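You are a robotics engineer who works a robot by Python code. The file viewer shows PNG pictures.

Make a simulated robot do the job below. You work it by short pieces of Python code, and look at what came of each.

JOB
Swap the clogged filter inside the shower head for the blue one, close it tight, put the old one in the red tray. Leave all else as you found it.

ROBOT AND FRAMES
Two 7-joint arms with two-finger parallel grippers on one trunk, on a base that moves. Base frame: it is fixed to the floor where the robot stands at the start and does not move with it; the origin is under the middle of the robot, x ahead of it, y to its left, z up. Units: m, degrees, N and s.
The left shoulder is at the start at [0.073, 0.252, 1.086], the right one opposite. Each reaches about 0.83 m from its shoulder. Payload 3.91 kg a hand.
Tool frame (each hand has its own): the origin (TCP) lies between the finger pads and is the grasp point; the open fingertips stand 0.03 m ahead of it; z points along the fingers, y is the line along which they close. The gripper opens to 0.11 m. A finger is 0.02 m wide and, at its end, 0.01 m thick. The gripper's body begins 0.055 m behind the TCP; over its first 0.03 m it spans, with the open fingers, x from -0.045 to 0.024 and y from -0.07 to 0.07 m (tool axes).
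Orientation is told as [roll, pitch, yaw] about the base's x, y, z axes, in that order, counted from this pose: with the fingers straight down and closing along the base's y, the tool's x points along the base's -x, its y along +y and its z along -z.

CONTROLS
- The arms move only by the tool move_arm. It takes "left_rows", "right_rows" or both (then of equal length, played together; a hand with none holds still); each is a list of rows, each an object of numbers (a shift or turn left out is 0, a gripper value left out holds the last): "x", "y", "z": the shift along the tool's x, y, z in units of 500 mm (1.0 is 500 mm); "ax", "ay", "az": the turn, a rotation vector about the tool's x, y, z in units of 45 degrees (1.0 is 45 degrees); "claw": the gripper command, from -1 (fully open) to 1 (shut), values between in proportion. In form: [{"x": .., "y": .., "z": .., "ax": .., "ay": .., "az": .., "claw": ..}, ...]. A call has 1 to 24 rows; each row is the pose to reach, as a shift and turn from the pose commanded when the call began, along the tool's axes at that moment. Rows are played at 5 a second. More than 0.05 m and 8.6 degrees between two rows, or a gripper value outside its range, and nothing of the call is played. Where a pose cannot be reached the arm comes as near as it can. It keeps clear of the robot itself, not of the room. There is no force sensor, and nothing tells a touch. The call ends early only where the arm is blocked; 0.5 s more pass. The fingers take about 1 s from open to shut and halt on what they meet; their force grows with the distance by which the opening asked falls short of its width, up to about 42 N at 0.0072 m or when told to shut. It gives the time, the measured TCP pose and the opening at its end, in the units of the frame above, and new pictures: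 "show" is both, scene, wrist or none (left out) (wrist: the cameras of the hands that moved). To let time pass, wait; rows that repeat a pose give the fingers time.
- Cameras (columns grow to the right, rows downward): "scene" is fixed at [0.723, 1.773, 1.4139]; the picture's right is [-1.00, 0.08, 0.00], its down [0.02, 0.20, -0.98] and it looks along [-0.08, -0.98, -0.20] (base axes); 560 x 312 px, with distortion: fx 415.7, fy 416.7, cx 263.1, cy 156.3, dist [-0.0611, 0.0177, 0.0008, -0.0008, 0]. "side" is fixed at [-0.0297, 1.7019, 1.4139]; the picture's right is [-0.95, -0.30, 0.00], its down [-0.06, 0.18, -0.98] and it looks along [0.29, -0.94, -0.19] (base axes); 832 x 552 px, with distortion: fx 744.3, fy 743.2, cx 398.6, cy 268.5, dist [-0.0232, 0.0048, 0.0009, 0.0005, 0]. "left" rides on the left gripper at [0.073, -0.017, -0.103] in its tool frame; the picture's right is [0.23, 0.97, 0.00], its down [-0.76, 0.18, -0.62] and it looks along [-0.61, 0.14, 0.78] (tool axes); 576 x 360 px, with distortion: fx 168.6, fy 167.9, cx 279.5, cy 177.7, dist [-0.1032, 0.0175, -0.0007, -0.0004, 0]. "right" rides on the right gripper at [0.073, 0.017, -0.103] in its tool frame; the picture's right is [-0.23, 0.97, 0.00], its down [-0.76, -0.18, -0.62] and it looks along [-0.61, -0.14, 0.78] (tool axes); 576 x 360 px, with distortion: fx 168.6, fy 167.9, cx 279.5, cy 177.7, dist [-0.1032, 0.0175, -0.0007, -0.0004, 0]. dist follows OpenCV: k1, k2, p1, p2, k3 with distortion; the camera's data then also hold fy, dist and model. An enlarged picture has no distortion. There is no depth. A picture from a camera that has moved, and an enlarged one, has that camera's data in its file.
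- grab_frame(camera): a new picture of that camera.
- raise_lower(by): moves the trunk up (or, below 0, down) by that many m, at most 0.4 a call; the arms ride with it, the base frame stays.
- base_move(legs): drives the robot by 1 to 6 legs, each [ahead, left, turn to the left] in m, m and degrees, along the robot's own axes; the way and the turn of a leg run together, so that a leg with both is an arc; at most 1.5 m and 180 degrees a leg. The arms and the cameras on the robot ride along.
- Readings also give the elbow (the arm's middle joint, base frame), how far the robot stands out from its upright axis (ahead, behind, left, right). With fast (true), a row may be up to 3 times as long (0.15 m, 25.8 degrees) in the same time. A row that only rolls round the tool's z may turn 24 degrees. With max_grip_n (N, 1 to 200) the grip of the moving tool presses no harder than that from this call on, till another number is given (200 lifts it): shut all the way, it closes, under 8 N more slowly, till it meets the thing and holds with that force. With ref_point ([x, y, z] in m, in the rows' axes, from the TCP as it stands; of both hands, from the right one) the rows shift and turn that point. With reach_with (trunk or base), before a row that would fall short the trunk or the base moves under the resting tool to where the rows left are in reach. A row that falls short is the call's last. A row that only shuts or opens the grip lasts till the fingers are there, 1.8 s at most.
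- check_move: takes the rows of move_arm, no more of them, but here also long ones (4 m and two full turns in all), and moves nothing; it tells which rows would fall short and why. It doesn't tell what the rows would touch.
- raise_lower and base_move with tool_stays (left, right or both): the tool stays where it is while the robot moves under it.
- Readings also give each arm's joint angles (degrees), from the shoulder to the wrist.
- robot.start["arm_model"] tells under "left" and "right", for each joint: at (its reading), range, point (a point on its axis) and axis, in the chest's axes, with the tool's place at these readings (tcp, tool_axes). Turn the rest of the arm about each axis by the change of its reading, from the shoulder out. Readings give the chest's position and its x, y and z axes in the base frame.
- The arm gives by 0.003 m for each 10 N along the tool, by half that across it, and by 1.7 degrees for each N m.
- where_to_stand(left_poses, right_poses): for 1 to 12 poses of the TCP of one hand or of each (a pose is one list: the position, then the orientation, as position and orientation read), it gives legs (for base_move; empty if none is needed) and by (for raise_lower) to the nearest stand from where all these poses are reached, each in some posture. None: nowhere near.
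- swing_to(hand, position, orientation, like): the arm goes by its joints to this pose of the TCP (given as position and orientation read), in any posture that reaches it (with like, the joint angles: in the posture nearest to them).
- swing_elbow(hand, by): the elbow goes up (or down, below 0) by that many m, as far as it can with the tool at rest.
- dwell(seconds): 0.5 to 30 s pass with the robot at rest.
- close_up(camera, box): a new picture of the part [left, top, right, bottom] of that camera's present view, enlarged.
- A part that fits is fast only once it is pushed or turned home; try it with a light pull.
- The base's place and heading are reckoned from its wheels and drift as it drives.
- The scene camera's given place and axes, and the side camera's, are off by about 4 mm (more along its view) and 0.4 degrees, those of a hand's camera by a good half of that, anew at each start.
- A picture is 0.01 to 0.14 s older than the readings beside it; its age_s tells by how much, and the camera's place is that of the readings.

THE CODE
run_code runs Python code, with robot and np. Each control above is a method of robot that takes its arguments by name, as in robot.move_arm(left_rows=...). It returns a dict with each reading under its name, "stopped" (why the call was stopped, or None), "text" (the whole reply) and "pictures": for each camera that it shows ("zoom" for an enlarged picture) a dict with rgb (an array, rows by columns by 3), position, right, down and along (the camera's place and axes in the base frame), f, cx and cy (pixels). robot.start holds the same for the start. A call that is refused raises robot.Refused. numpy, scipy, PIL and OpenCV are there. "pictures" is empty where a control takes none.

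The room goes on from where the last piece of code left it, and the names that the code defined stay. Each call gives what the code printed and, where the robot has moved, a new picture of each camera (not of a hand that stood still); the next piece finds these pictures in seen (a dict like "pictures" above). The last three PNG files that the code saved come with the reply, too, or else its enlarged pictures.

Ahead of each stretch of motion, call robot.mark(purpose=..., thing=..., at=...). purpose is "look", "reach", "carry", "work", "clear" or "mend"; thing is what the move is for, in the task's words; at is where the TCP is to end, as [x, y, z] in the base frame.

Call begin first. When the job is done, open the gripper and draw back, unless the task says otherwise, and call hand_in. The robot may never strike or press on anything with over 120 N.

Request:
begin()

```text
The code runs in /workdir/runs/start0.
clock: 0.0
left_position: [0.3639, 0.0409, 1.1346]
left_orientation: [0.0, 0.0, 0.2]
left_gripper_width: 0.11
left_joint angles: [136.9, 16.2, -63.5, 106.8, -64.1, 113.5, -80.2]
left_elbow: [0.3852, 0.3184, 1.1917]
right_position: [0.3919, -0.2866, 1.1246]
right_orientation: [0.1, 0.0, 0.0]
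right_gripper_width: 0.11
right_joint angles: [17.0, 132.9, 37.5, 115.2, 134.7, -86.6, 43.5]
right_elbow: [0.1565, -0.4841, 1.3132]
trunk travel left (down, up): [-0.35, 0.164]
robot x, y, heading: [-0.0009, 0.0007, -0.2]
stands out: [0.452, 0.306, 0.386, 0.564]
chest position: [0.0566, -0.0002, 1.0969]
chest axes: [[0.8595, 0.0, -0.5112], [0.0, 1.0, 0.0], [0.5112, 0.0, 0.8595]]
at 0 s; pictures: scene, right, left, side
```

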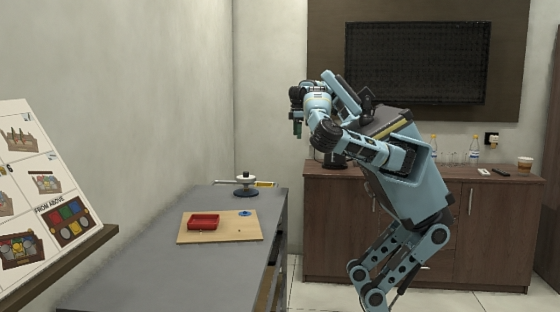

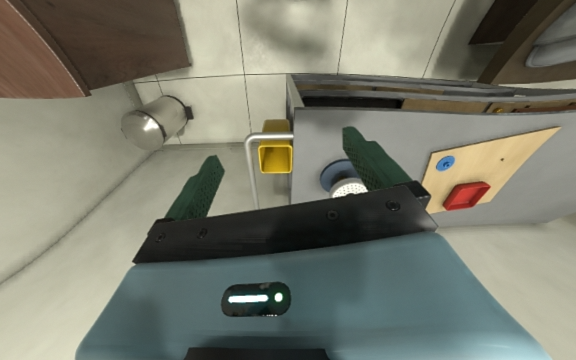

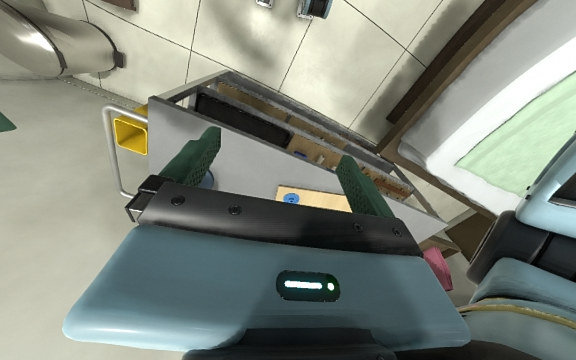

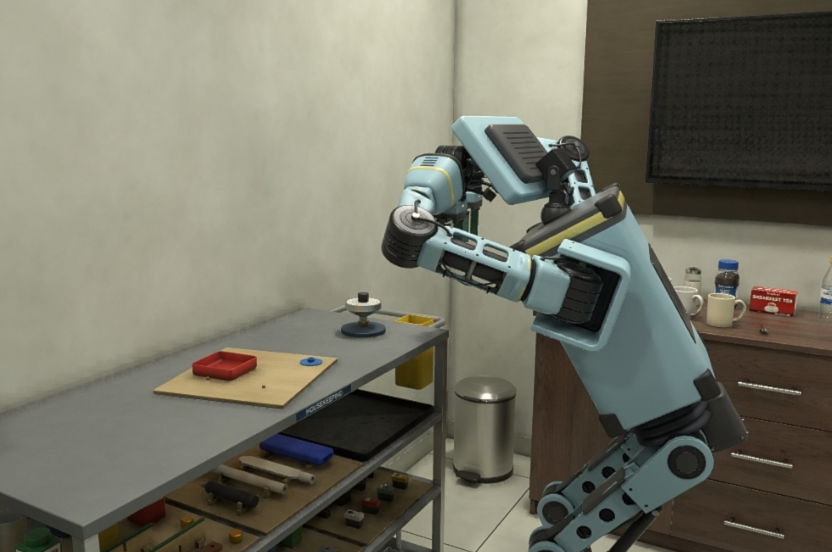

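```python
from PIL import Image
import cv2
print(robot.start.keys())
print(robot.start['text'] if 'text' in robot.start else '')
def save(p,name,scale=1):
    im=Image.fromarray(p['rgb'])
    if scale!=1: im=im.resize((int(im.width*scale),int(im.height*scale)),Image.LANCZOS)
    im.save(name)
z1=robot.close_up(camera='side',box=[320,270,420,350])['pictures']['zoom']
z2=robot.close_up(camera='scene',box=[205,160,285,210])['pictures']['zoom']
z3=robot.close_up(camera='side',box=[150,320,350,420])['pictures']['zoom']
for z in (z1,z2,z3): print({k:(v if k!='rgb' else v.shape) for k,v in z.items()})
save(z1,'a.png');save(z2,'b.png');save(z3,'c.png')
print(robot.start['arm_model'])
```

```text
dict_keys(['stopped', 'text', 'clock', 'left_position', 'left_orientation', 'left_gripper_width', 'left_joint angles', 'left_elbow', 'right_position', 'right_orientation', 'right_gripper_width', 'right_joint angles', 'right_elbow', 'trunk travel left (down, up)', 'robot x, y, heading', 'stands out', 'chest position', 'chest axes', 'pictures', 'arm_model'])
clock: 0.0
left_position: [0.3639, 0.0409, 1.1346]
left_orientation: [0.0, 0.0, 0.2]
left_gripper_width: 0.11
left_joint angles: [136.9, 16.2, -63.5, 106.8, -64.1, 113.5, -80.2]
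left_elbow: [0.3852, 0.3184, 1.1917]
right_position: [0.3919, -0.2866, 1.1246]
right_orientation: [0.1, 0.0, 0.0]
right_gripper_width: 0.11
right_joint angles: [17.0, 132.9, 37.5, 115.2, 134.7, -86.6, 43.5]
right_elbow: [0.1565, -0.4841, 1.3132]
trunk travel left (down, up): [-0.35, 0.164]
robot x, y, heading: [-0.0009, 0.0007, -0.2]
stands out: [0.452, 0.306, 0.386, 0.564]
chest position: [0.0566, -0.0002, 1.0969]
chest axes: [[0.8595, 0.0, -0.5112], [0.0, 1.0, 0.0], [0.5112, 0.0, 0.8595]]
{'position': array([-0.0297,  1.7019,  1.4139]), 'right': array([-0.954 , -0.2998,  0.    ]), 'down': array([-0.058 ,  0.1845, -0.9811]), 'along': array([ 0.2941, -0.936 , -0.1933]), 'f': 5113.3, 'cx': 612.5, 'cy': -10.6, 'age_s': 0.119, 'rgb': (550, 832, 3)}
{'position': array([0.723 , 1.773 , 1.4139]), 'right': array([-0.997 ,  0.0777,  0.    ]), 'down': array([ 0.0153,  0.1958, -0.9805]), 'along': array([-0.0762, -0.9776, -0.1964]), 'f': 2593.2, 'cx': 393.0, 'cy': -23.2, 'age_s': 0.118, 'rgb': (312, 560, 3)}
{'position': array([-0.0297,  1.7019,  1.4139]), 'right': array([-0.954 , -0.2998,  0.    ]), 'down': array([-0.058 ,  0.1845, -0.9811]), 'along': array([ 0.2941, -0.936 , -0.1933]), 'f': 3082.6, 'cx': 1033.4, 'cy': -146.7, 'age_s': 0.119, 'rgb': (550, 832, 3)}
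{'left': {'at': [136.92, 16.21, -63.5, 106.75, -64.15, 113.54, -80.19], 'range': [[-66.0, 170.0], [-23.0, 147.0], [-147.0, 147.0], [2.0, 144.0], [-164.0, 164.0], [-115.0, 115.0], [-172.0, 172.0]], 'point': [[0.02, 0.182, 0.0], [0.02, 0.252, 0.0], [0.0855, 0.2799, 0.07], [0.2336, 0.3191, 0.248], [0.2179, 0.2309, 0.2984], [0.1473, 0.0422, 0.3536], [0.1755, 0.0422, 0.3064]], 'axis': [[0.0, -1.0, 0.0], [-0.7304, 0.0, 0.683], [-0.6559, -0.2791, -0.7014], [0.7387, -0.4285, -0.5203], [0.3378, 0.9033, -0.2644], [0.847, -0.1692, 0.504], [-0.5112, 0.0005, 0.8594]], 'slides': [False, False, False, False, False, False, False], 'tcp': [0.2445, 0.0421, 0.1903], 'tool_axes': [[-0.8594, -0.0012, -0.5112], [-0.0008, 1.0, -0.0011], [0.5112, -0.0005, -0.8594]]}, 'right': {'at': [16.96, 132.89, 37.55, 115.17, 134.66, -86.55, 43.49], 'range': [[-66.0, 170.0], [-23.0, 147.0], [-147.0, 147.0], [2.0, 144.0], [-164.0, 164.0], [-115.0, 115.0], [-172.0, 172.0]], 'point': [[0.02, -0.182, 0.0], [0.02, -0.252, 0.0], [0.0002, -0.3252, 0.065], [-0.0272, -0.4834, 0.2364], [0.0396, -0.4305, 0.2938], [0.176, -0.287, 0.3605], [0.2041, -0.287, 0.3132]], 'axis': [[0.0, -1.0, 0.0], [-0.9565, 0.0, -0.2917], [-0.1985, -0.7327, 0.651], [-0.7524, 0.5396, 0.3779], [0.6529, 0.687, 0.319], [0.5911, -0.7255, 0.3526], [0.5121, -0.0003, -0.8589]], 'slides': [False, False, False, False, False, False, False], 'tcp': [0.2733, -0.287, 0.1973], 'tool_axes': [[-0.8589, -0.0001, -0.5121], [0.0, 1.0, -0.0003], [0.5121, -0.0003, -0.8589]]}}
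at 0 s; pictures: a.png, b.png, c.png
```

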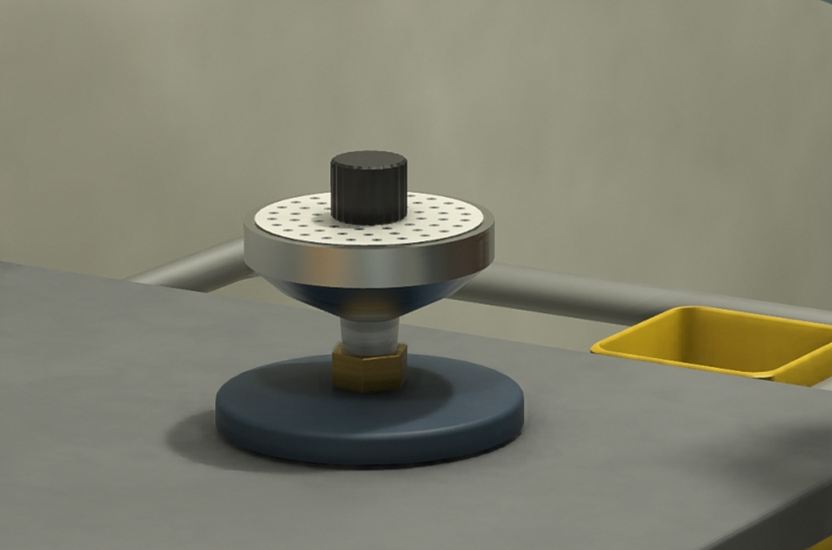

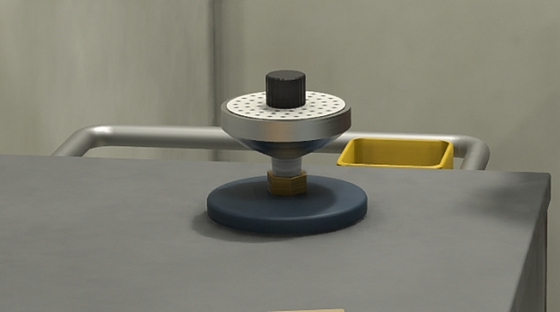

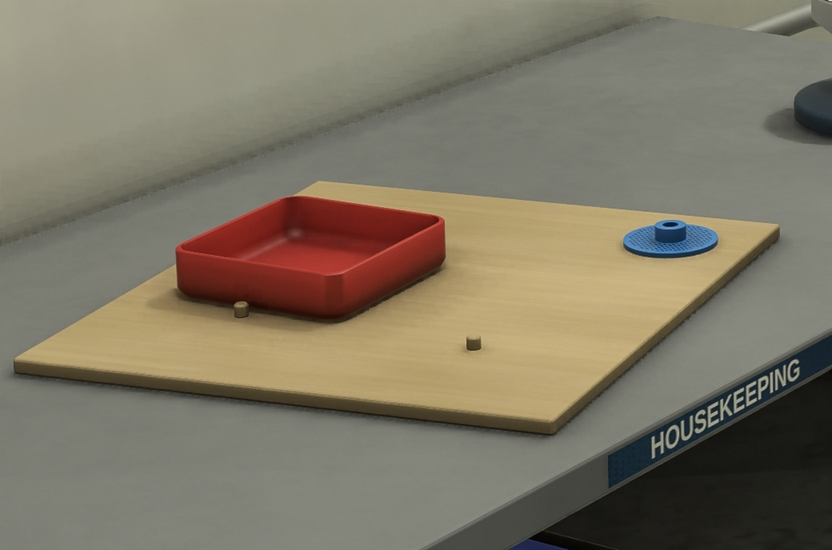

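```python
z4=robot.close_up(camera='scene',box=[170,200,270,250])['pictures']['zoom']
z5=robot.close_up(camera='right',box=[300,140,396,200])['pictures']['zoom']
z6=robot.close_up(camera='right',box=[410,120,570,220])['pictures']['zoom']
for z in (z4,z5,z6): print({k:(v if k!='rgb' else v.shape) for k,v in z.items()})
save(z4,'a.png',2);save(z5,'b.png',1.5);save(z6,'c.png',1.5)
for c,p in robot.start['pictures'].items(): print(c,{k:(v if k!='rgb' else v.shape) for k,v in p.items()})
```

```text
{'position': array([0.723 , 1.773 , 1.4139]), 'right': array([-0.997 ,  0.0777,  0.    ]), 'down': array([ 0.0153,  0.1958, -0.9805]), 'along': array([-0.0762, -0.9776, -0.1964]), 'f': 2316.4, 'cx': 521.2, 'cy': -227.7, 'age_s': 0.118, 'rgb': (312, 560, 3)}
{'position': array([ 0.3176, -0.2705,  1.2293]), 'right': array([2.270e-01, 9.739e-01, 6.000e-04]), 'down': array([ 0.7606, -0.1776,  0.6243]), 'along': array([ 0.6082, -0.1413, -0.7812]), 'f': 944.6, 'cx': -115.1, 'cy': 224.8, 'age_s': 0.134, 'rgb': (358, 576, 3)}
{'position': array([ 0.3176, -0.2705,  1.2293]), 'right': array([2.270e-01, 9.739e-01, 6.000e-04]), 'down': array([ 0.7606, -0.1776,  0.6243]), 'along': array([ 0.6082, -0.1413, -0.7812]), 'f': 493.4, 'cx': -407.9, 'cy': 204.7, 'age_s': 0.134, 'rgb': (358, 576, 3)}
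scene {'position': array([0.723 , 1.773 , 1.4139]), 'right': array([-0.997 ,  0.0777,  0.    ]), 'down': array([ 0.0153,  0.1958, -0.9805]), 'along': array([-0.0762, -0.9776, -0.1964]), 'f': 415.7, 'cx': 263.1, 'cy': 156.3, 'fy': 416.7, 'dist': array([-0.0611,  0.0177,  0.0008, -0.0008,  0.    ]), 'model': 'radial', 'age_s': 0.118, 'rgb': (312, 560, 3)}
right {'position': array([ 0.3176, -0.2705,  1.2293]), 'right': array([2.270e-01, 9.739e-01, 6.000e-04]), 'down': array([ 0.7606, -0.1776,  0.6243]), 'along': array([ 0.6082, -0.1413, -0.7812]), 'f': 168.6, 'cx': 279.5, 'cy': 177.7, 'fy': 167.9, 'dist': array([-0.1032,  0.0175, -0.0007, -0.0004,  0.    ]), 'model': 'radial', 'age_s': 0.134, 'rgb': (360, 576, 3)}
left {'position': array([0.2898, 0.0256, 1.239 ]), 'right': array([-0.2276,  0.9738, -0.0026]), 'down': array([0.7615, 0.1796, 0.6228]), 'along': array([ 0.6069,  0.1398, -0.7824]), 'f': 168.6, 'cx': 279.5, 'cy': 177.7, 'fy': 167.9, 'dist': array([-0.1032,  0.0175, -0.0007, -0.0004,  0.    ]), 'model': 'radial', 'age_s': 0.101, 'rgb': (360, 576, 3)}
side {'position': array([-0.0297,  1.7019,  1.4139]), 'right': array([-0.954 , -0.2998,  0.    ]), 'down': array([-0.058 ,  0.1845, -0.9811]), 'along': array([ 0.2941, -0.936 , -0.1933]), 'f': 744.3, 'cx': 398.6, 'cy': 268.5, 'fy': 743.2, 'dist': array([-0.0232,  0.0048,  0.0009,  0.0005,  0.    ]), 'model': 'radial', 'age_s': 0.119, 'rgb': (552, 832, 3)}
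at 0 s; pictures: a.png, b.png, c.png
```

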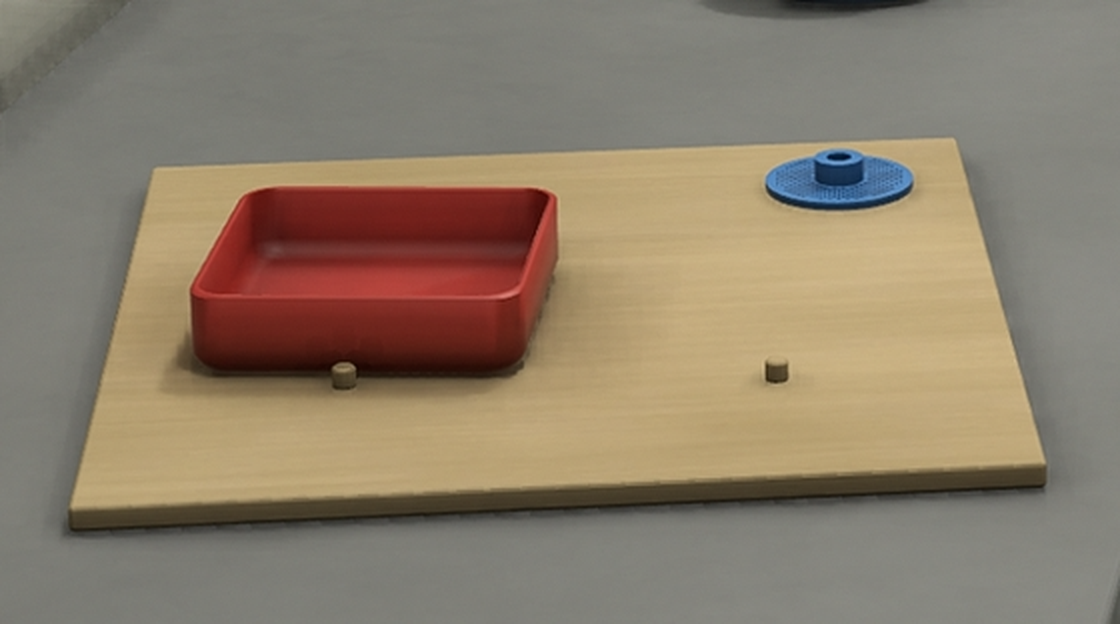

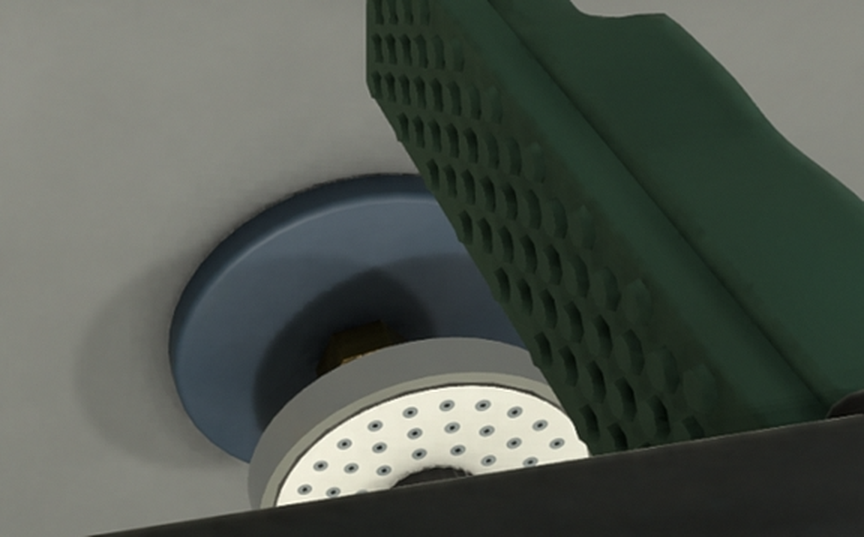

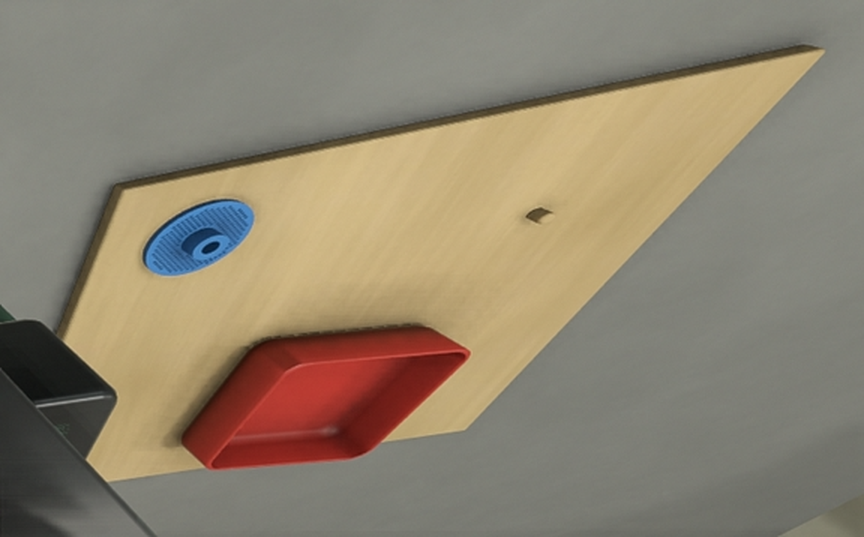

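```python
from scipy.spatial.transform import Rotation as Rot
def ray(p,u,v):
    if 'dist' in p:
        K=np.array([[p['f'],0,p['cx']],[0,p.get('fy',p['f']),p['cy']],[0,0,1.]])
        xy=cv2.undistortPointsIter(np.array([[[u,v]]],float),K,np.array(p['dist'],float),None,None,(3,100,1e-10))[0,0]
    else: xy=[(u-p['cx'])/p['f'],(v-p['cy'])/p['f']]
    d=np.array(p['along'])+xy[0]*np.array(p['right'])+xy[1]*np.array(p['down'])
    return np.array(p['position']),d/np.linalg.norm(d)
def proj(p,X):
    X=np.atleast_2d(X)-np.array(p['position'])
    c=np.stack([X@np.array(p['right']),X@np.array(p['down']),X@np.array(p['along'])],1)
    x=c[:,0]/c[:,2];y=c[:,1]/c[:,2]
    if 'dist' in p:
        k1,k2,p1,p2,k3=p['dist'];r2=x*x+y*y;f=1+k1*r2+k2*r2*r2+k3*r2**3
        x,y=x*f+2*p1*x*y+p2*(r2+2*x*x),y*f+p1*(r2+2*y*y)+2*p2*x*y
    return np.stack([p['f']*x+p['cx'],p.get('fy',p['f'])*y+p['cy']],1)
def tri(*obs):
    A=np.zeros((3,3));b=np.zeros(3);R=[]
    for p,u,v in obs:
        o,d=ray(p,u,v);M=np.eye(3)-np.outer(d,d);A+=M;b+=M@o;R.append((o,M))
    X=np.linalg.solve(A,b)
    return X.round(4),[round(float(np.linalg.norm(M@(X-o))),4) for o,M in R]
def onz(p,u,v,z):
    o,d=ray(p,u,v);return (o+d*(z-o[2])/d[2]).round(4)
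print('knob top',tri((z1,369,159),(z2,286,74.5)))
print('plate ctr',tri((z1,369,217),(z2,286,104.5)))
print('blue hole',tri((z3,670.5,225),(z4,839/2,156.5/2),(z6,211/1.5,247/1.5)), tri((z3,670.5,225),(z4,839/2,156.5/2)))
print('peg1 top',tri((z3,474,338),(z4,777/2,361/2),(z6,546/1.5,217/1.5)))
print('peg2 top',tri((z3,241,304),(z4,344/2,367/2)))
print('board c1',tri((z3,779,224),(z4,953/2,138/2),(z6,117/1.5,189/1.5)))
print('board c2',tri((z3,555,422),(z4,1046/2,464/2),(z6,825/1.5,50/1.5)))
print('board c3',tri((z3,14,361),(z4,70/2,511/2),(z6,466/1.5,430/1.5)))
print('board c4',tri((z3,320,181),(z4,154/2,168/2)))
```

```text
knob top (array([ 0.6548, -0.1541,  0.954 ]), [0.002, 0.002])
plate ctr (array([ 0.655 , -0.154 ,  0.9304]), [0.002, 0.002])
blue hole (array([0.6724, 0.1534, 0.8624]), [0.003, 0.0014, 0.0017]) (array([0.6717, 0.1597, 0.8651]), [0.0016, 0.0016])
peg1 top (array([0.6989, 0.3425, 0.8573]), [0.003, 0.001, 0.0021])
peg2 top (array([0.8381, 0.3426, 0.8612]), [0.0023, 0.0023])
board c1 (array([0.6276, 0.0972, 0.8493]), [0.0041, 0.0015, 0.0027])
board c2 (array([0.6167, 0.4187, 0.8508]), [0.0018, 0.001, 0.0009])
board c3 (array([0.9158, 0.4298, 0.8509]), [0.0033, 0.0021, 0.0014])
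board c4 (array([0.9238, 0.1151, 0.8534]), [0.0028, 0.0028])
at 0 s; pictures: none, as the robot has not moved
```

```python
S=robot.start['pictures']
print('cart corner',onz(S['side'],448,331,0.842),onz(S['side'],86,527,0.842),onz(S['right'],294,108,0.842),onz(S['left'],149,97,0.842))
print('wheel',onz(S['left'],315,18,0.06),onz(S['left'],265,6,0.06))
print('tray',[onz(z4,u/2,v/2,0.882) for u,v in [(250,188),(555,190),(520,296),(192,293)]])
print('tray rim', tri((z3,338,275),(z4,515/2,296/2),(z6,468/1.5,355/1.5)))
L=[[0.655,-0.154,0.93,0,0,0],[0.655,-0.154,1.0,0,0,0],[0.672,0.155,0.88,0,0,0],[0.83,0.25,0.89,0,0,0]]
R_=[[0.655,-0.154,0.96,0,0,0],[0.655,-0.154,1.05,0,0,0]]
print(robot.where_to_stand(left_poses=L,right_poses=R_)['text'])
z7=robot.close_up(camera='side',box=[335,285,395,325])['pictures']['zoom'];save(z7,'a.png',1.5)
z8=robot.close_up(camera='left',box=[230,0,380,90])['pictures']['zoom'];save(z8,'b.png',1.5)
z9=robot.close_up(camera='side',box=[285,345,335,378])['pictures']['zoom'];save(z9,'c.png',1)
```

```text
cart corner [ 0.4387 -0.2481  0.842 ] [0.6922 0.908  0.842 ] [ 0.4312 -0.2634  0.842 ] [ 0.4334 -0.2529  0.842 ]
wheel [0.0883 0.1719 0.06  ] [ 0.1008 -0.099   0.06  ]
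tray [array([0.8773, 0.2317, 0.882 ]), array([0.7722, 0.242 , 0.882 ]), array([0.7809, 0.3444, 0.882 ]), array([0.8868, 0.3334, 0.882 ])]
tray rim (array([0.7849, 0.3303, 0.8791]), [0.0023, 0.0028, 0.0009])
legs: [[0.225, 0.0, 0.0], [0.0, 0.0, -15.0]]
by: 0.0
at 0 s; pictures: scene, side, a.png, b.png, c.png
```

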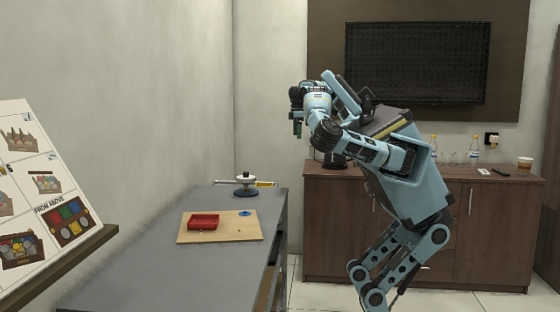

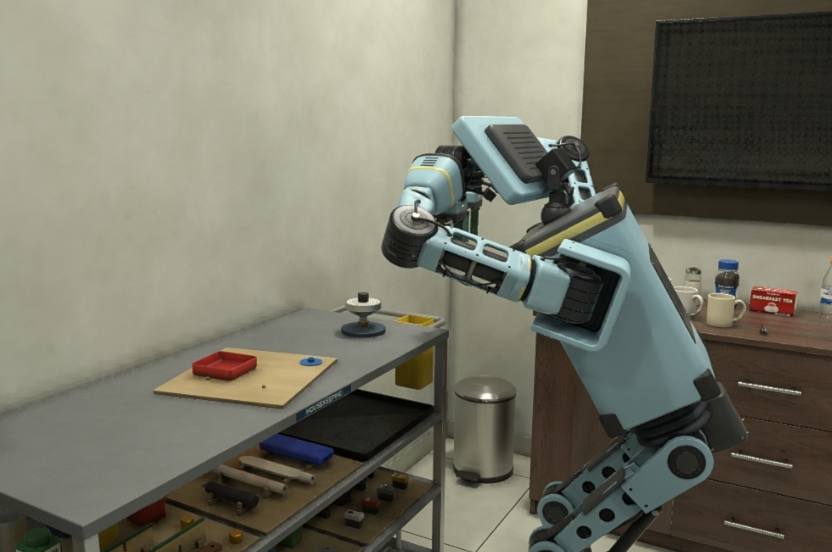

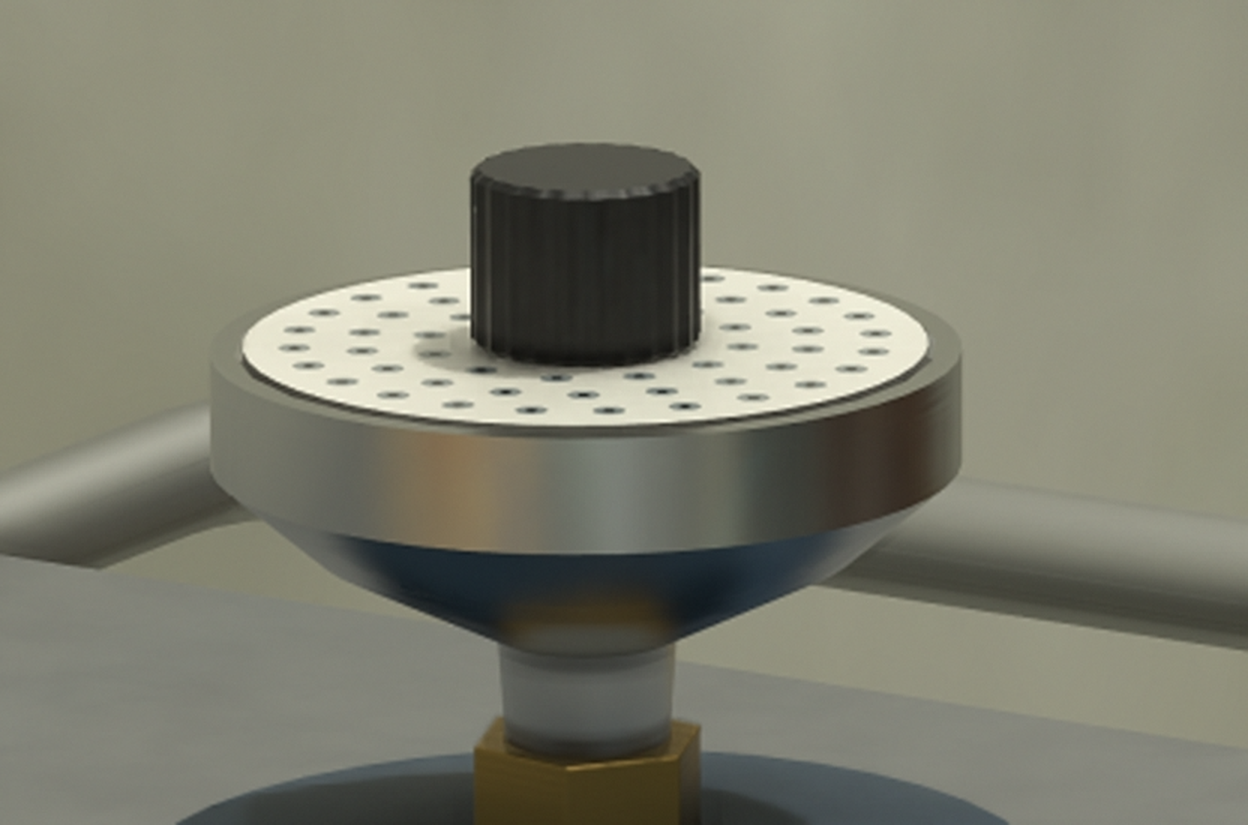

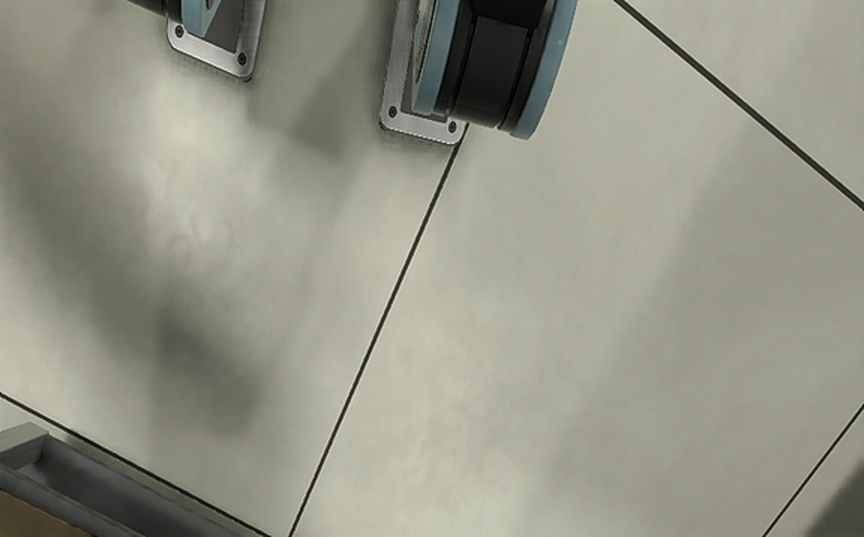

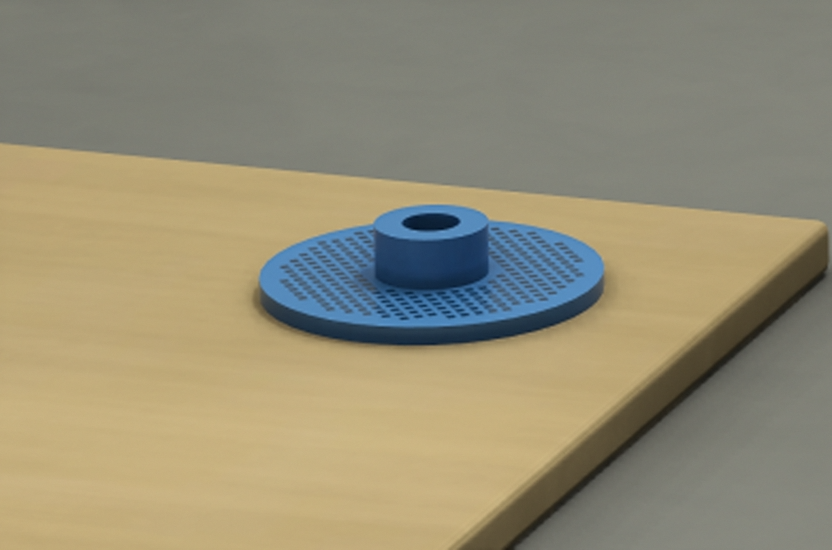

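```python
R0=np.diag([-1.,1,-1])
def Rm(o): return Rot.from_euler('xyz',o,degrees=True).as_matrix()@R0
def ori(R): return Rot.from_matrix(R@R0.T).as_euler('xyz',degrees=True)
cmd={}
def sync(r,hands=('left','right')):
    for h in hands: cmd[h]=(np.array(r[h+'_position'],float),Rm(r[h+'_orientation']))
sync(robot.start)
def row(h,p,R,claw=None,frm=None):
    p0,Rr=frm or cmd[h]
    d=Rr.T@(np.array(p)-p0)/0.5
    a=Rot.from_matrix(Rr.T@R).as_rotvec(degrees=True)/45
    r=dict(x=float(d[0]),y=float(d[1]),z=float(d[2]),ax=float(a[0]),ay=float(a[1]),az=float(a[2]))
    if claw is not None: r['claw']=float(claw)
    return r
def claw(w): return float(np.clip(1-2*w/0.11,-1,1))
def rel(stand,p,yaw):
    x,y,t=stand;Rz=Rot.from_euler('z',-t,degrees=True).as_matrix()
    return Rz@(np.array(p)-[x,y,0]),Rm([0,0,yaw-t])
print('knee',tri((S['side'],537,513),(S['scene'],347,271)))
for st in [(0.17,-0.018,-12)]:
    for h,pts in [('left',[((0.62,0.08,1.05),0),((0.655,-0.154,1.0),-45),((0.655,-0.154,0.925),-45),((0.655,-0.154,1.0),-45),((0.83,0.285,0.95),0),((0.83,0.285,0.875),0),((0.672,0.155,0.95),0),((0.672,0.155,0.875),0)]),
                  ('right',[((0.655,-0.154,1.05),-60),((0.655,-0.154,0.96),-100)])]:
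        print(h,robot.check_move(**{h+'_rows':[row(h,*rel(st,p,y)) for p,y in pts]})['text'])
```

```text
knee (array([ 0.1574, -0.0847,  0.4392]), [0.0148, 0.0148])
left every row is in reach
right right hand would fall short: row 1, 2 (row 1: joint 2 at its end (1 is at the shoulder); short by 0.111 m and 18.0 degrees; another posture of the arm reaches the last pose; with reach_with the robot looks for a place from which the rows are in reach)
at 0 s; pictures: scene, side
```

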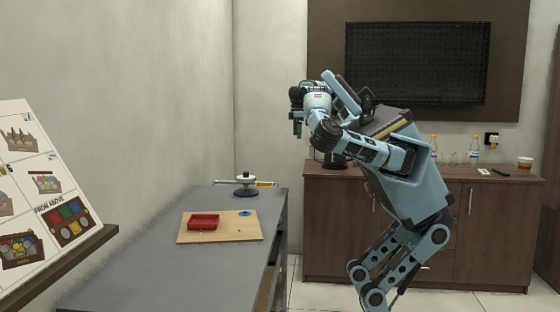

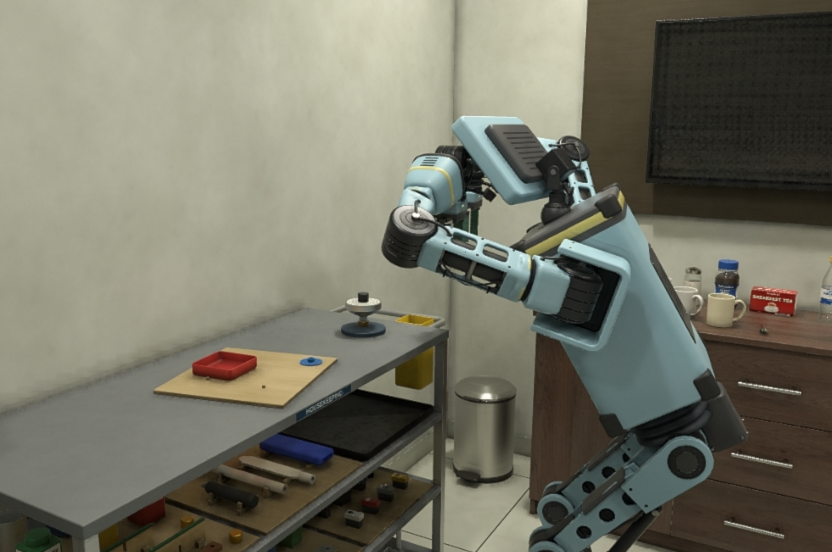

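```python
from scipy.optimize import least_squares
AM=robot.start['arm_model']
def fkc(h,q):
    m=AM[h];R=np.eye(3);t=np.zeros(3);pts=[]
    for i in range(7):
        a=np.array(m['axis'][i]);a=a/np.linalg.norm(a);p=np.array(m['point'][i])
        pts.append(R@p+t)
        Ri=Rot.from_rotvec(a*np.radians(q[i]-m['at'][i])).as_matrix()
        t=R@(p-Ri@p)+t;R=R@Ri
    return R@np.array(m['tcp'])+t,R@np.array(m['tool_axes']).T,np.array(pts)
def chest(r): return np.array(r['chest position']),np.array(r['chest axes']).T
def fk(h,q,ch):
    p,R,pts=fkc(h,q);return ch[1]@p+ch[0],ch[1]@R,pts@ch[1].T+ch[0]
ch0=chest(robot.start)
for h in ('left','right'):
    p,R,pts=fk(h,robot.start[h+'_joint angles'],ch0);print(p.round(4),ori(R).round(1),pts[3].round(3))
def ik(h,p,R,ch,q0,elbz=None,w=1e-4):
    rg=np.array(AM[h]['range'])
    def f(q):
        a,B,pts=fk(h,q,ch)
        e=list(a-p)+list(0.2*Rot.from_matrix(B@R.T).as_rotvec())+list(w*np.radians(q-q0))
        if elbz is not None: e.append(0.1*(pts[3][2]-elbz))
        return e
    s=least_squares(f,np.clip(q0,rg[:,0]+1,rg[:,1]-1),bounds=(rg[:,0],rg[:,1]))
    return s.x,np.linalg.norm(s.fun[:6]),fk(h,s.x,ch)[2][3]
st=(0.17,-0.018,-12)
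for z in (0.96,1.05):
  for q0 in ([17,133,37,115,134,-86,43],[100,40,63,90,64,100,80],[60,60,0,90,170,-90,40],[100,50,-60,90,-130,-90,40]):
    for ez in (1.0,1.1,1.2,1.28):
        q,e,el=ik('right',*rel(st,(0.655,-0.154,z),0),ch0,np.array(q0,float),ez)
        print(z,ez,q.round(0),round(e,4),el.round(3))
```

```text
[0.3637 0.0418 1.1353] [-0.  0. -0.] [0.384 0.319 1.191]
[ 0.392  -0.2873  1.1267] [-0.1  0.  -0. ] [ 0.154 -0.484  1.314]
0.96 1.0 [-52. 147.  91. 108.  96. -80.  64.] 0.0669 [ 0.367 -0.408  1.122]
0.96 1.1 [-51. 147.  90. 108.  96. -79.  64.] 0.0668 [ 0.367 -0.408  1.127]
0.96 1.2 [-51. 147.  89. 108.  97. -78.  64.] 0.0669 [ 0.366 -0.408  1.131]
0.96 1.28 [-50. 147.  88. 109.  97. -78.  64.] 0.0669 [ 0.365 -0.408  1.134]
0.96 1.0 [130. -23. 147.  10.  41. 113. 172.] 0.136 [ 0.386 -0.137  1.113]
0.96 1.1 [131. -23. 147.  10.  42. 113. 172.] 0.136 [ 0.386 -0.137  1.115]
0.96 1.2 [131. -23. 147.  11.  42. 113. 172.] 0.136 [ 0.386 -0.137  1.117]
0.96 1.28 [131. -23. 147.  12.  42. 112. 172.] 0.136 [ 0.386 -0.137  1.118]
0.96 1.0 [ 108.   12.  -62.   93.   77. -115.   63.] 0.0004 [ 0.399 -0.296  1.026]
0.96 1.1 [122.  17. -81.  93.  92. -99.  64.] 0.0 [ 0.401 -0.319  1.1  ]
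0.96 1.2 [ 142.   15. -107.   93.  111.  -79.   60.] 0.0 [ 0.382 -0.312  1.2  ]
0.96 1.28 [ 159.    6. -130.   93.  133.  -61.   48.] 0.0 [ 0.346 -0.264  1.28 ]
0.96 1.0 [ 170.    1. -147.  107. -164.  -24.   -3.] 0.1271 [ 0.31  -0.24   1.323]
0.96 1.1 [ 170.    1. -147.  107. -164.  -24.   -3.] 0.1271 [ 0.31  -0.24   1.323]
0.96 1.2 [ 170.    1. -147.  107. -164.  -24.   -3.] 0.1271 [ 0.31  -0.24   1.323]
0.96 1.28 [ 170.    1. -147.  107. -164.  -24.   -3.] 0.1271 [ 0.31  -0.24   1.323]
1.05 1.0 [-41. 147.  92. 105. 107. -83.  62.] 0.0727 [ 0.354 -0.408  1.18 ]
1.05 1.1 [-40. 147.  91. 106. 107. -82.  62.] 0.0727 [ 0.353 -0.408  1.183]
1.05 1.2 [-39. 147.  90. 106. 108. -82.  61.] 0.0727 [ 0.352 -0.408  1.187]
1.05 1.28 [-39. 147.  89. 106. 108. -81.  61.] 0.0727 [ 0.351 -0.408  1.19 ]
1.05 1.0 [ 122.   12.  -65.   87.  -90.  115. -116.] 0.0017 [ 0.405 -0.295  1.107]
1.05 1.1 [ 123.   12.  -65.   87.  -89.  115. -116.] 0.0002 [ 0.404 -0.294  1.11 ]
1.05 1.2 [ 141.   16.  -91.   87.  -71.   96. -120.] 0.0 [ 0.382 -0.314  1.2  ]
1.05 1.28 [ 159.   12. -115.   87.  -52.   79. -129.] 0.0 [ 0.343 -0.294  1.28 ]
1.05 1.0 [ 122.   12.  -65.   87.   90. -115.   64.] 0.0017 [ 0.405 -0.295  1.107]
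1.05 1.1 [ 123.   12.  -65.   87.   91. -115.   64.] 0.0002 [ 0.404 -0.294  1.11 ]
1.05 1.2 [141.  16. -91.  87. 109. -96.  60.] 0.0 [ 0.382 -0.314  1.2  ]
1.05 1.28 [ 159.   12. -115.   87.  129.  -79.   51.] 0.0 [ 0.343 -0.293  1.28 ]
1.05 1.0 [ 170.    0. -147.   85. -164.  -59.    5.] 0.1348 [ 0.31  -0.237  1.322]
1.05 1.1 [ 170.    0. -147.   85. -164.  -59.    5.] 0.1348 [ 0.31  -0.237  1.322]
1.05 1.2 [ 170.    0. -147.   85. -164.  -59.    5.] 0.1348 [ 0.31  -0.238  1.322]
1.05 1.28 [ 170.    0. -147.   85. -164.  -59.    5.] 0.1348 [ 0.31  -0.238  1.322]
at 0 s; pictures: none, as the robot has not moved
```

```python
robot.mark(purpose='reach',thing='shower head',at=[0.493,-0.38,1.125])
r=robot.base_move(legs=[[0.17,0,-12]])
print(r['text']);sync(r)
PL1=robot.grab_frame(camera='left')['pictures']['left']
PR1=robot.grab_frame(camera='right')['pictures']['right']
for P in (PL1,PR1): print(proj(P,[[0.655,-0.154,0.954],[0.672,0.155,0.862]]))
```

```text
clock: 2.0
left_position: [0.5355, -0.0488, 1.1353]
left_orientation: [0.1, 0.0, -11.7]
left_gripper_width: 0.11
left_joint angles: [136.9, 16.2, -63.5, 106.8, -64.1, 113.5, -80.2]
left_elbow: [0.6102, 0.2157, 1.1901]
right_position: [0.4963, -0.3775, 1.126]
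right_orientation: [-0.1, -0.2, -11.7]
right_gripper_width: 0.11
right_joint angles: [17.0, 132.9, 37.6, 115.2, 134.7, -86.6, 43.5]
right_elbow: [0.2224, -0.5229, 1.3138]
trunk travel left (down, up): [-0.35, 0.164]
robot x, y, heading: [0.1703, -0.0166, -11.7]
stands out: [0.452, 0.307, 0.386, 0.564]
chest position: [0.2255, -0.0287, 1.0969]
chest axes: [[0.8418, -0.1746, -0.5108], [0.2031, 0.9792, 0.0], [0.5001, -0.1037, 0.8597]]
[[227.6860177  165.04078444]
 [356.87893525 153.46270765]]
[[422.15553413 138.59135038]
 [559.07120889  66.84635635]]
at 2 s; pictures: scene, right, left, side
```

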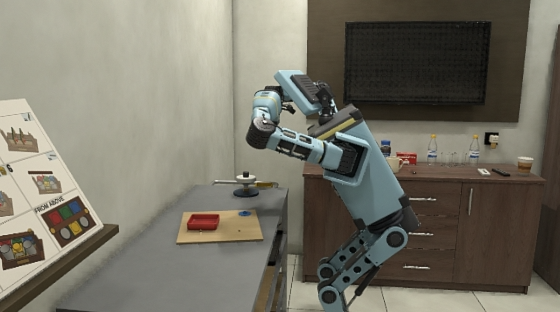

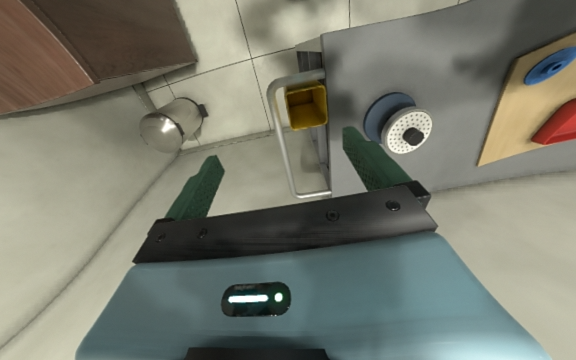

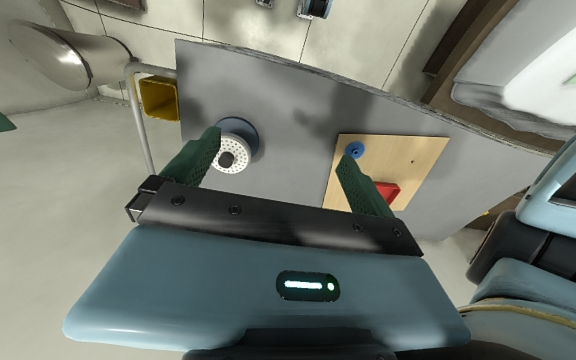

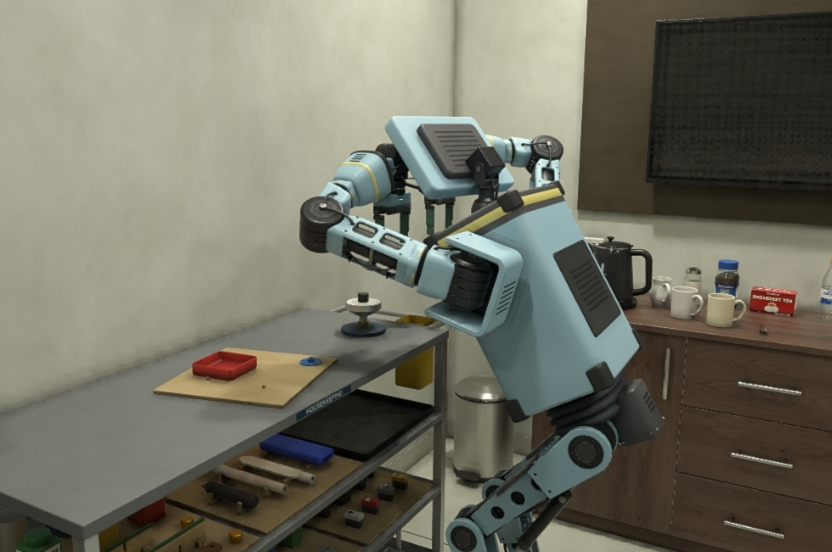

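```python
def zoom(cam,X,hw,P=None):
    P=P or robot.grab_frame(camera=cam)['pictures'][cam]
    u,v=proj(P,X)[0];H,W=P['rgb'].shape[:2];hh=hw*H/W
    u=np.clip(u,hw,W-hw);v=np.clip(v,hh,H-hh)
    return robot.close_up(camera=cam,box=[float(u-hw),float(v-hh),float(u+hw),float(v+hh)])['pictures']['zoom']
zl1=zoom('left',[0.648,-0.158,0.93],48,PL1); zr1=zoom('right',[0.648,-0.165,0.93],56,PR1); zl2=zoom('left',[0.668,0.15,0.86],48,PL1)
save(zl1,'a.png',2);save(zr1,'b.png',2);save(zl2,'c.png',2)
```

```text
at 2 s; pictures: a.png, b.png, c.png
```

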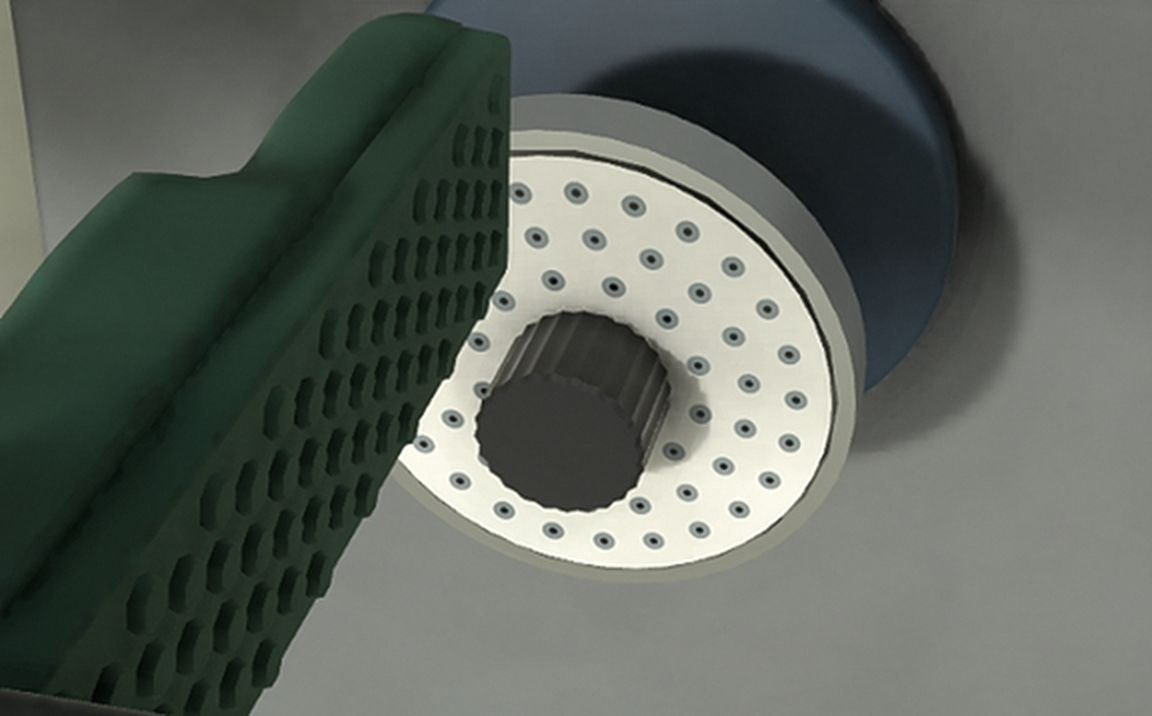

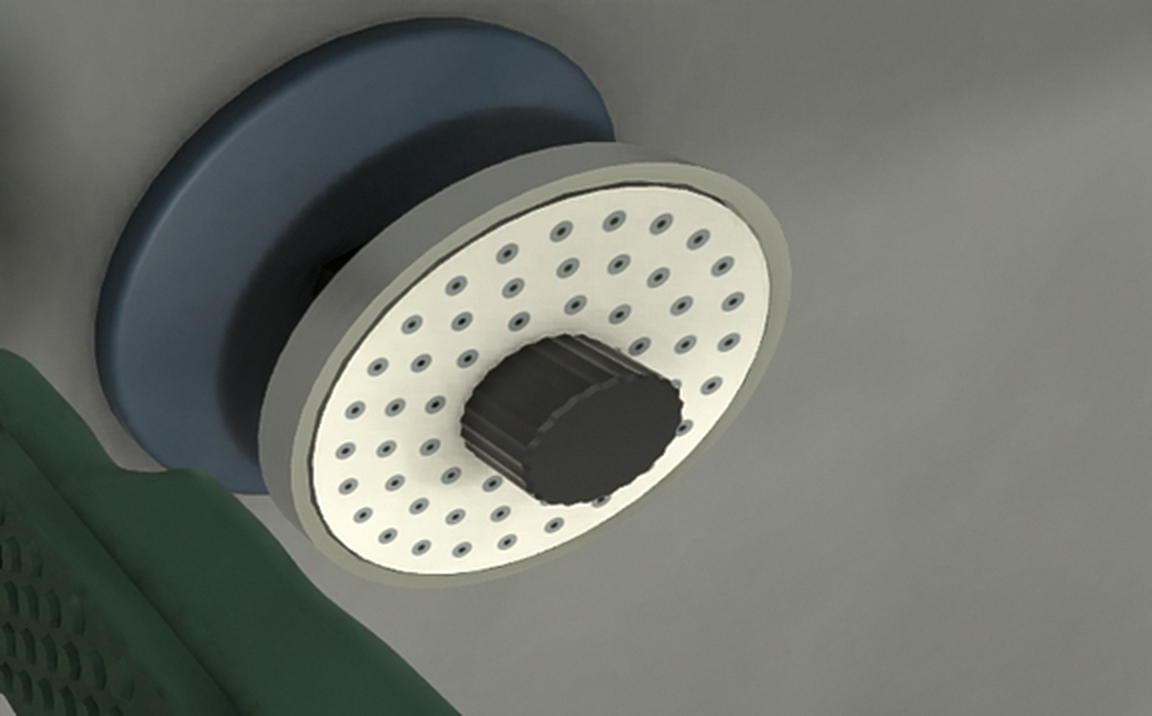

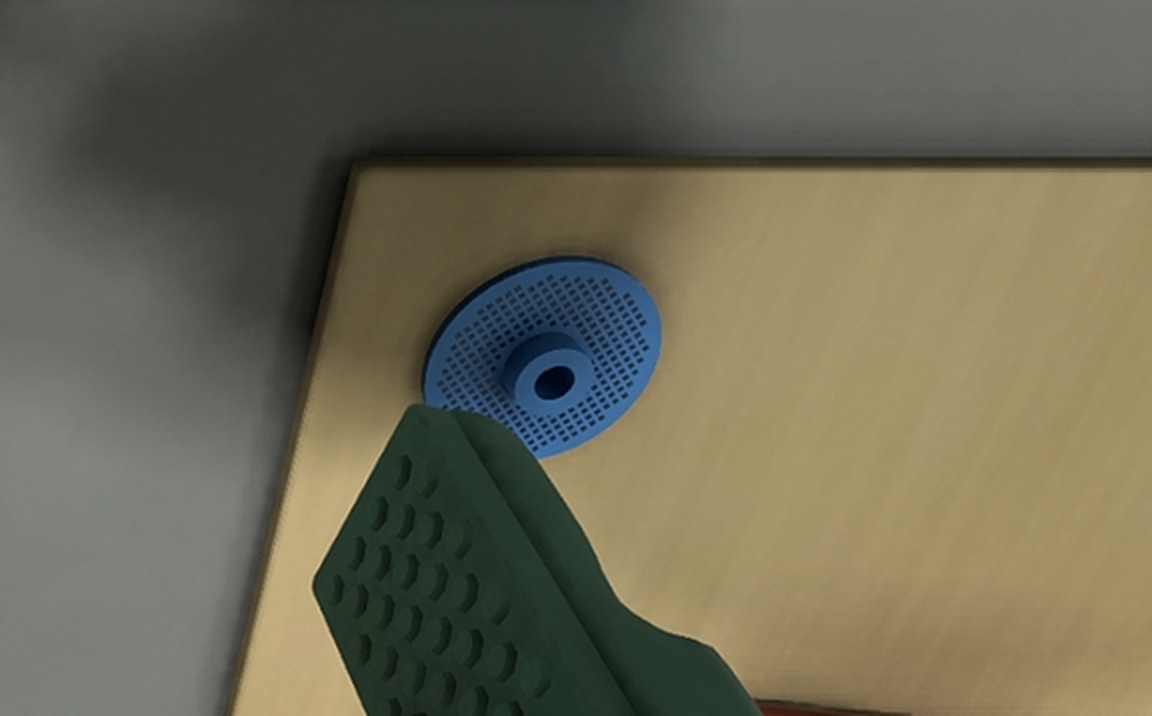

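```python
from scipy import ndimage as ndi
def dots(P,thr=0.8):
    g=P['rgb'].astype(float).mean(2)
    white=g>0.72*np.percentile(g,97)
    lab,n=ndi.label(white);sz=ndi.sum(white,lab,range(1,n+1));m=lab==(1+np.argmax(sz))
    holes=ndi.binary_fill_holes(m)&~m
    lab,n=ndi.label(holes);out=[]
    A=ndi.sum(holes,lab,range(1,n+1));med=np.median(A)
    for i in range(1,n+1):
        if 0.4*med<A[i-1]<2.2*med:
            mk=ndi.binary_dilation(lab==i,iterations=2);w=np.clip(np.percentile(g[mk],90)-g,0,None)*mk
            c=ndi.center_of_mass(w);out.append((c[1],c[0]))
    return np.array(out)
def onzs(P,uv,z):
    out=[]
    for u,v in uv:
        o,d=ray(P,u,v);out.append(o+d*(z-o[2])/d[2])
    return np.array(out)
def ringfit(P,z,c0):
    uv=dots(P);X=onzs(P,uv,z)[:,:2]
    c=np.array(c0[:2]);
    def f(p):
        r=np.linalg.norm(X-p[:2],axis=1);return np.min(np.abs(r[:,None]-p[2:][None]),1)
    best=None
    for dx in np.arange(-.009,.01,.003):
      for dy in np.arange(-.009,.01,.003):
        s=least_squares(f,[c[0]+dx,c[1]+dy,0.022,0.030,0.038],loss='soft_l1',f_scale=0.0005)
        if best is None or s.cost<best.cost: best=s
    return best.x,np.sqrt(np.mean(best.fun**2)),uv,X
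print(tri((zl1,562/2,441/2),(zr1,604/2,441/2)))
for z in (0.925,0.93,0.935):
    for P in (zl1,zr1):
        x,e,uv,X=ringfit(P,z,[0.648,-0.162]);print(z,x.round(4),round(e,5),len(uv))
r_=np.linalg.norm(X-x[:2],axis=1);an=np.degrees(np.arctan2(*(X-x[:2]).T[::-1]))
for k in range(3): print(np.sort(an[abs(r_-x[2+k])<0.002]).round(1))
```

```text
(array([ 0.6545, -0.1611,  0.9478]), [0.0016, 0.0016])
0.925 [ 0.6532 -0.1611  0.0209  0.0298  0.0386] 3e-05 30
0.925 [ 0.6558 -0.1615  0.0212  0.0302  0.0391] 4e-05 43
0.93 [ 0.6501 -0.1594  0.0206  0.0294  0.038 ] 3e-05 30
0.93 [ 0.6521 -0.1646  0.0208  0.0297  0.0385] 4e-05 43
0.935 [ 0.647  -0.1576  0.0203  0.0289  0.0374] 3e-05 30
0.935 [ 0.6483 -0.1676  0.0205  0.0292  0.0378] 4e-05 43
[-170.5 -140.4 -110.4  -80.5  -50.6  -20.6  129.3  159.3]
[-170.6 -150.5 -130.5 -110.5  -90.6  -70.6  -50.7  -30.6  -10.6   89.4
  109.3  129.3  149.3  169.4]
[-170.6 -155.5 -140.5 -125.6 -110.5  -95.5  -80.6  -65.6  -50.6  -35.7
  -20.6   -5.6    9.5   69.4   84.5   99.3  114.3  129.3  144.3  159.4
  174.4]
at 2 s; pictures: none, as the robot has not moved
```

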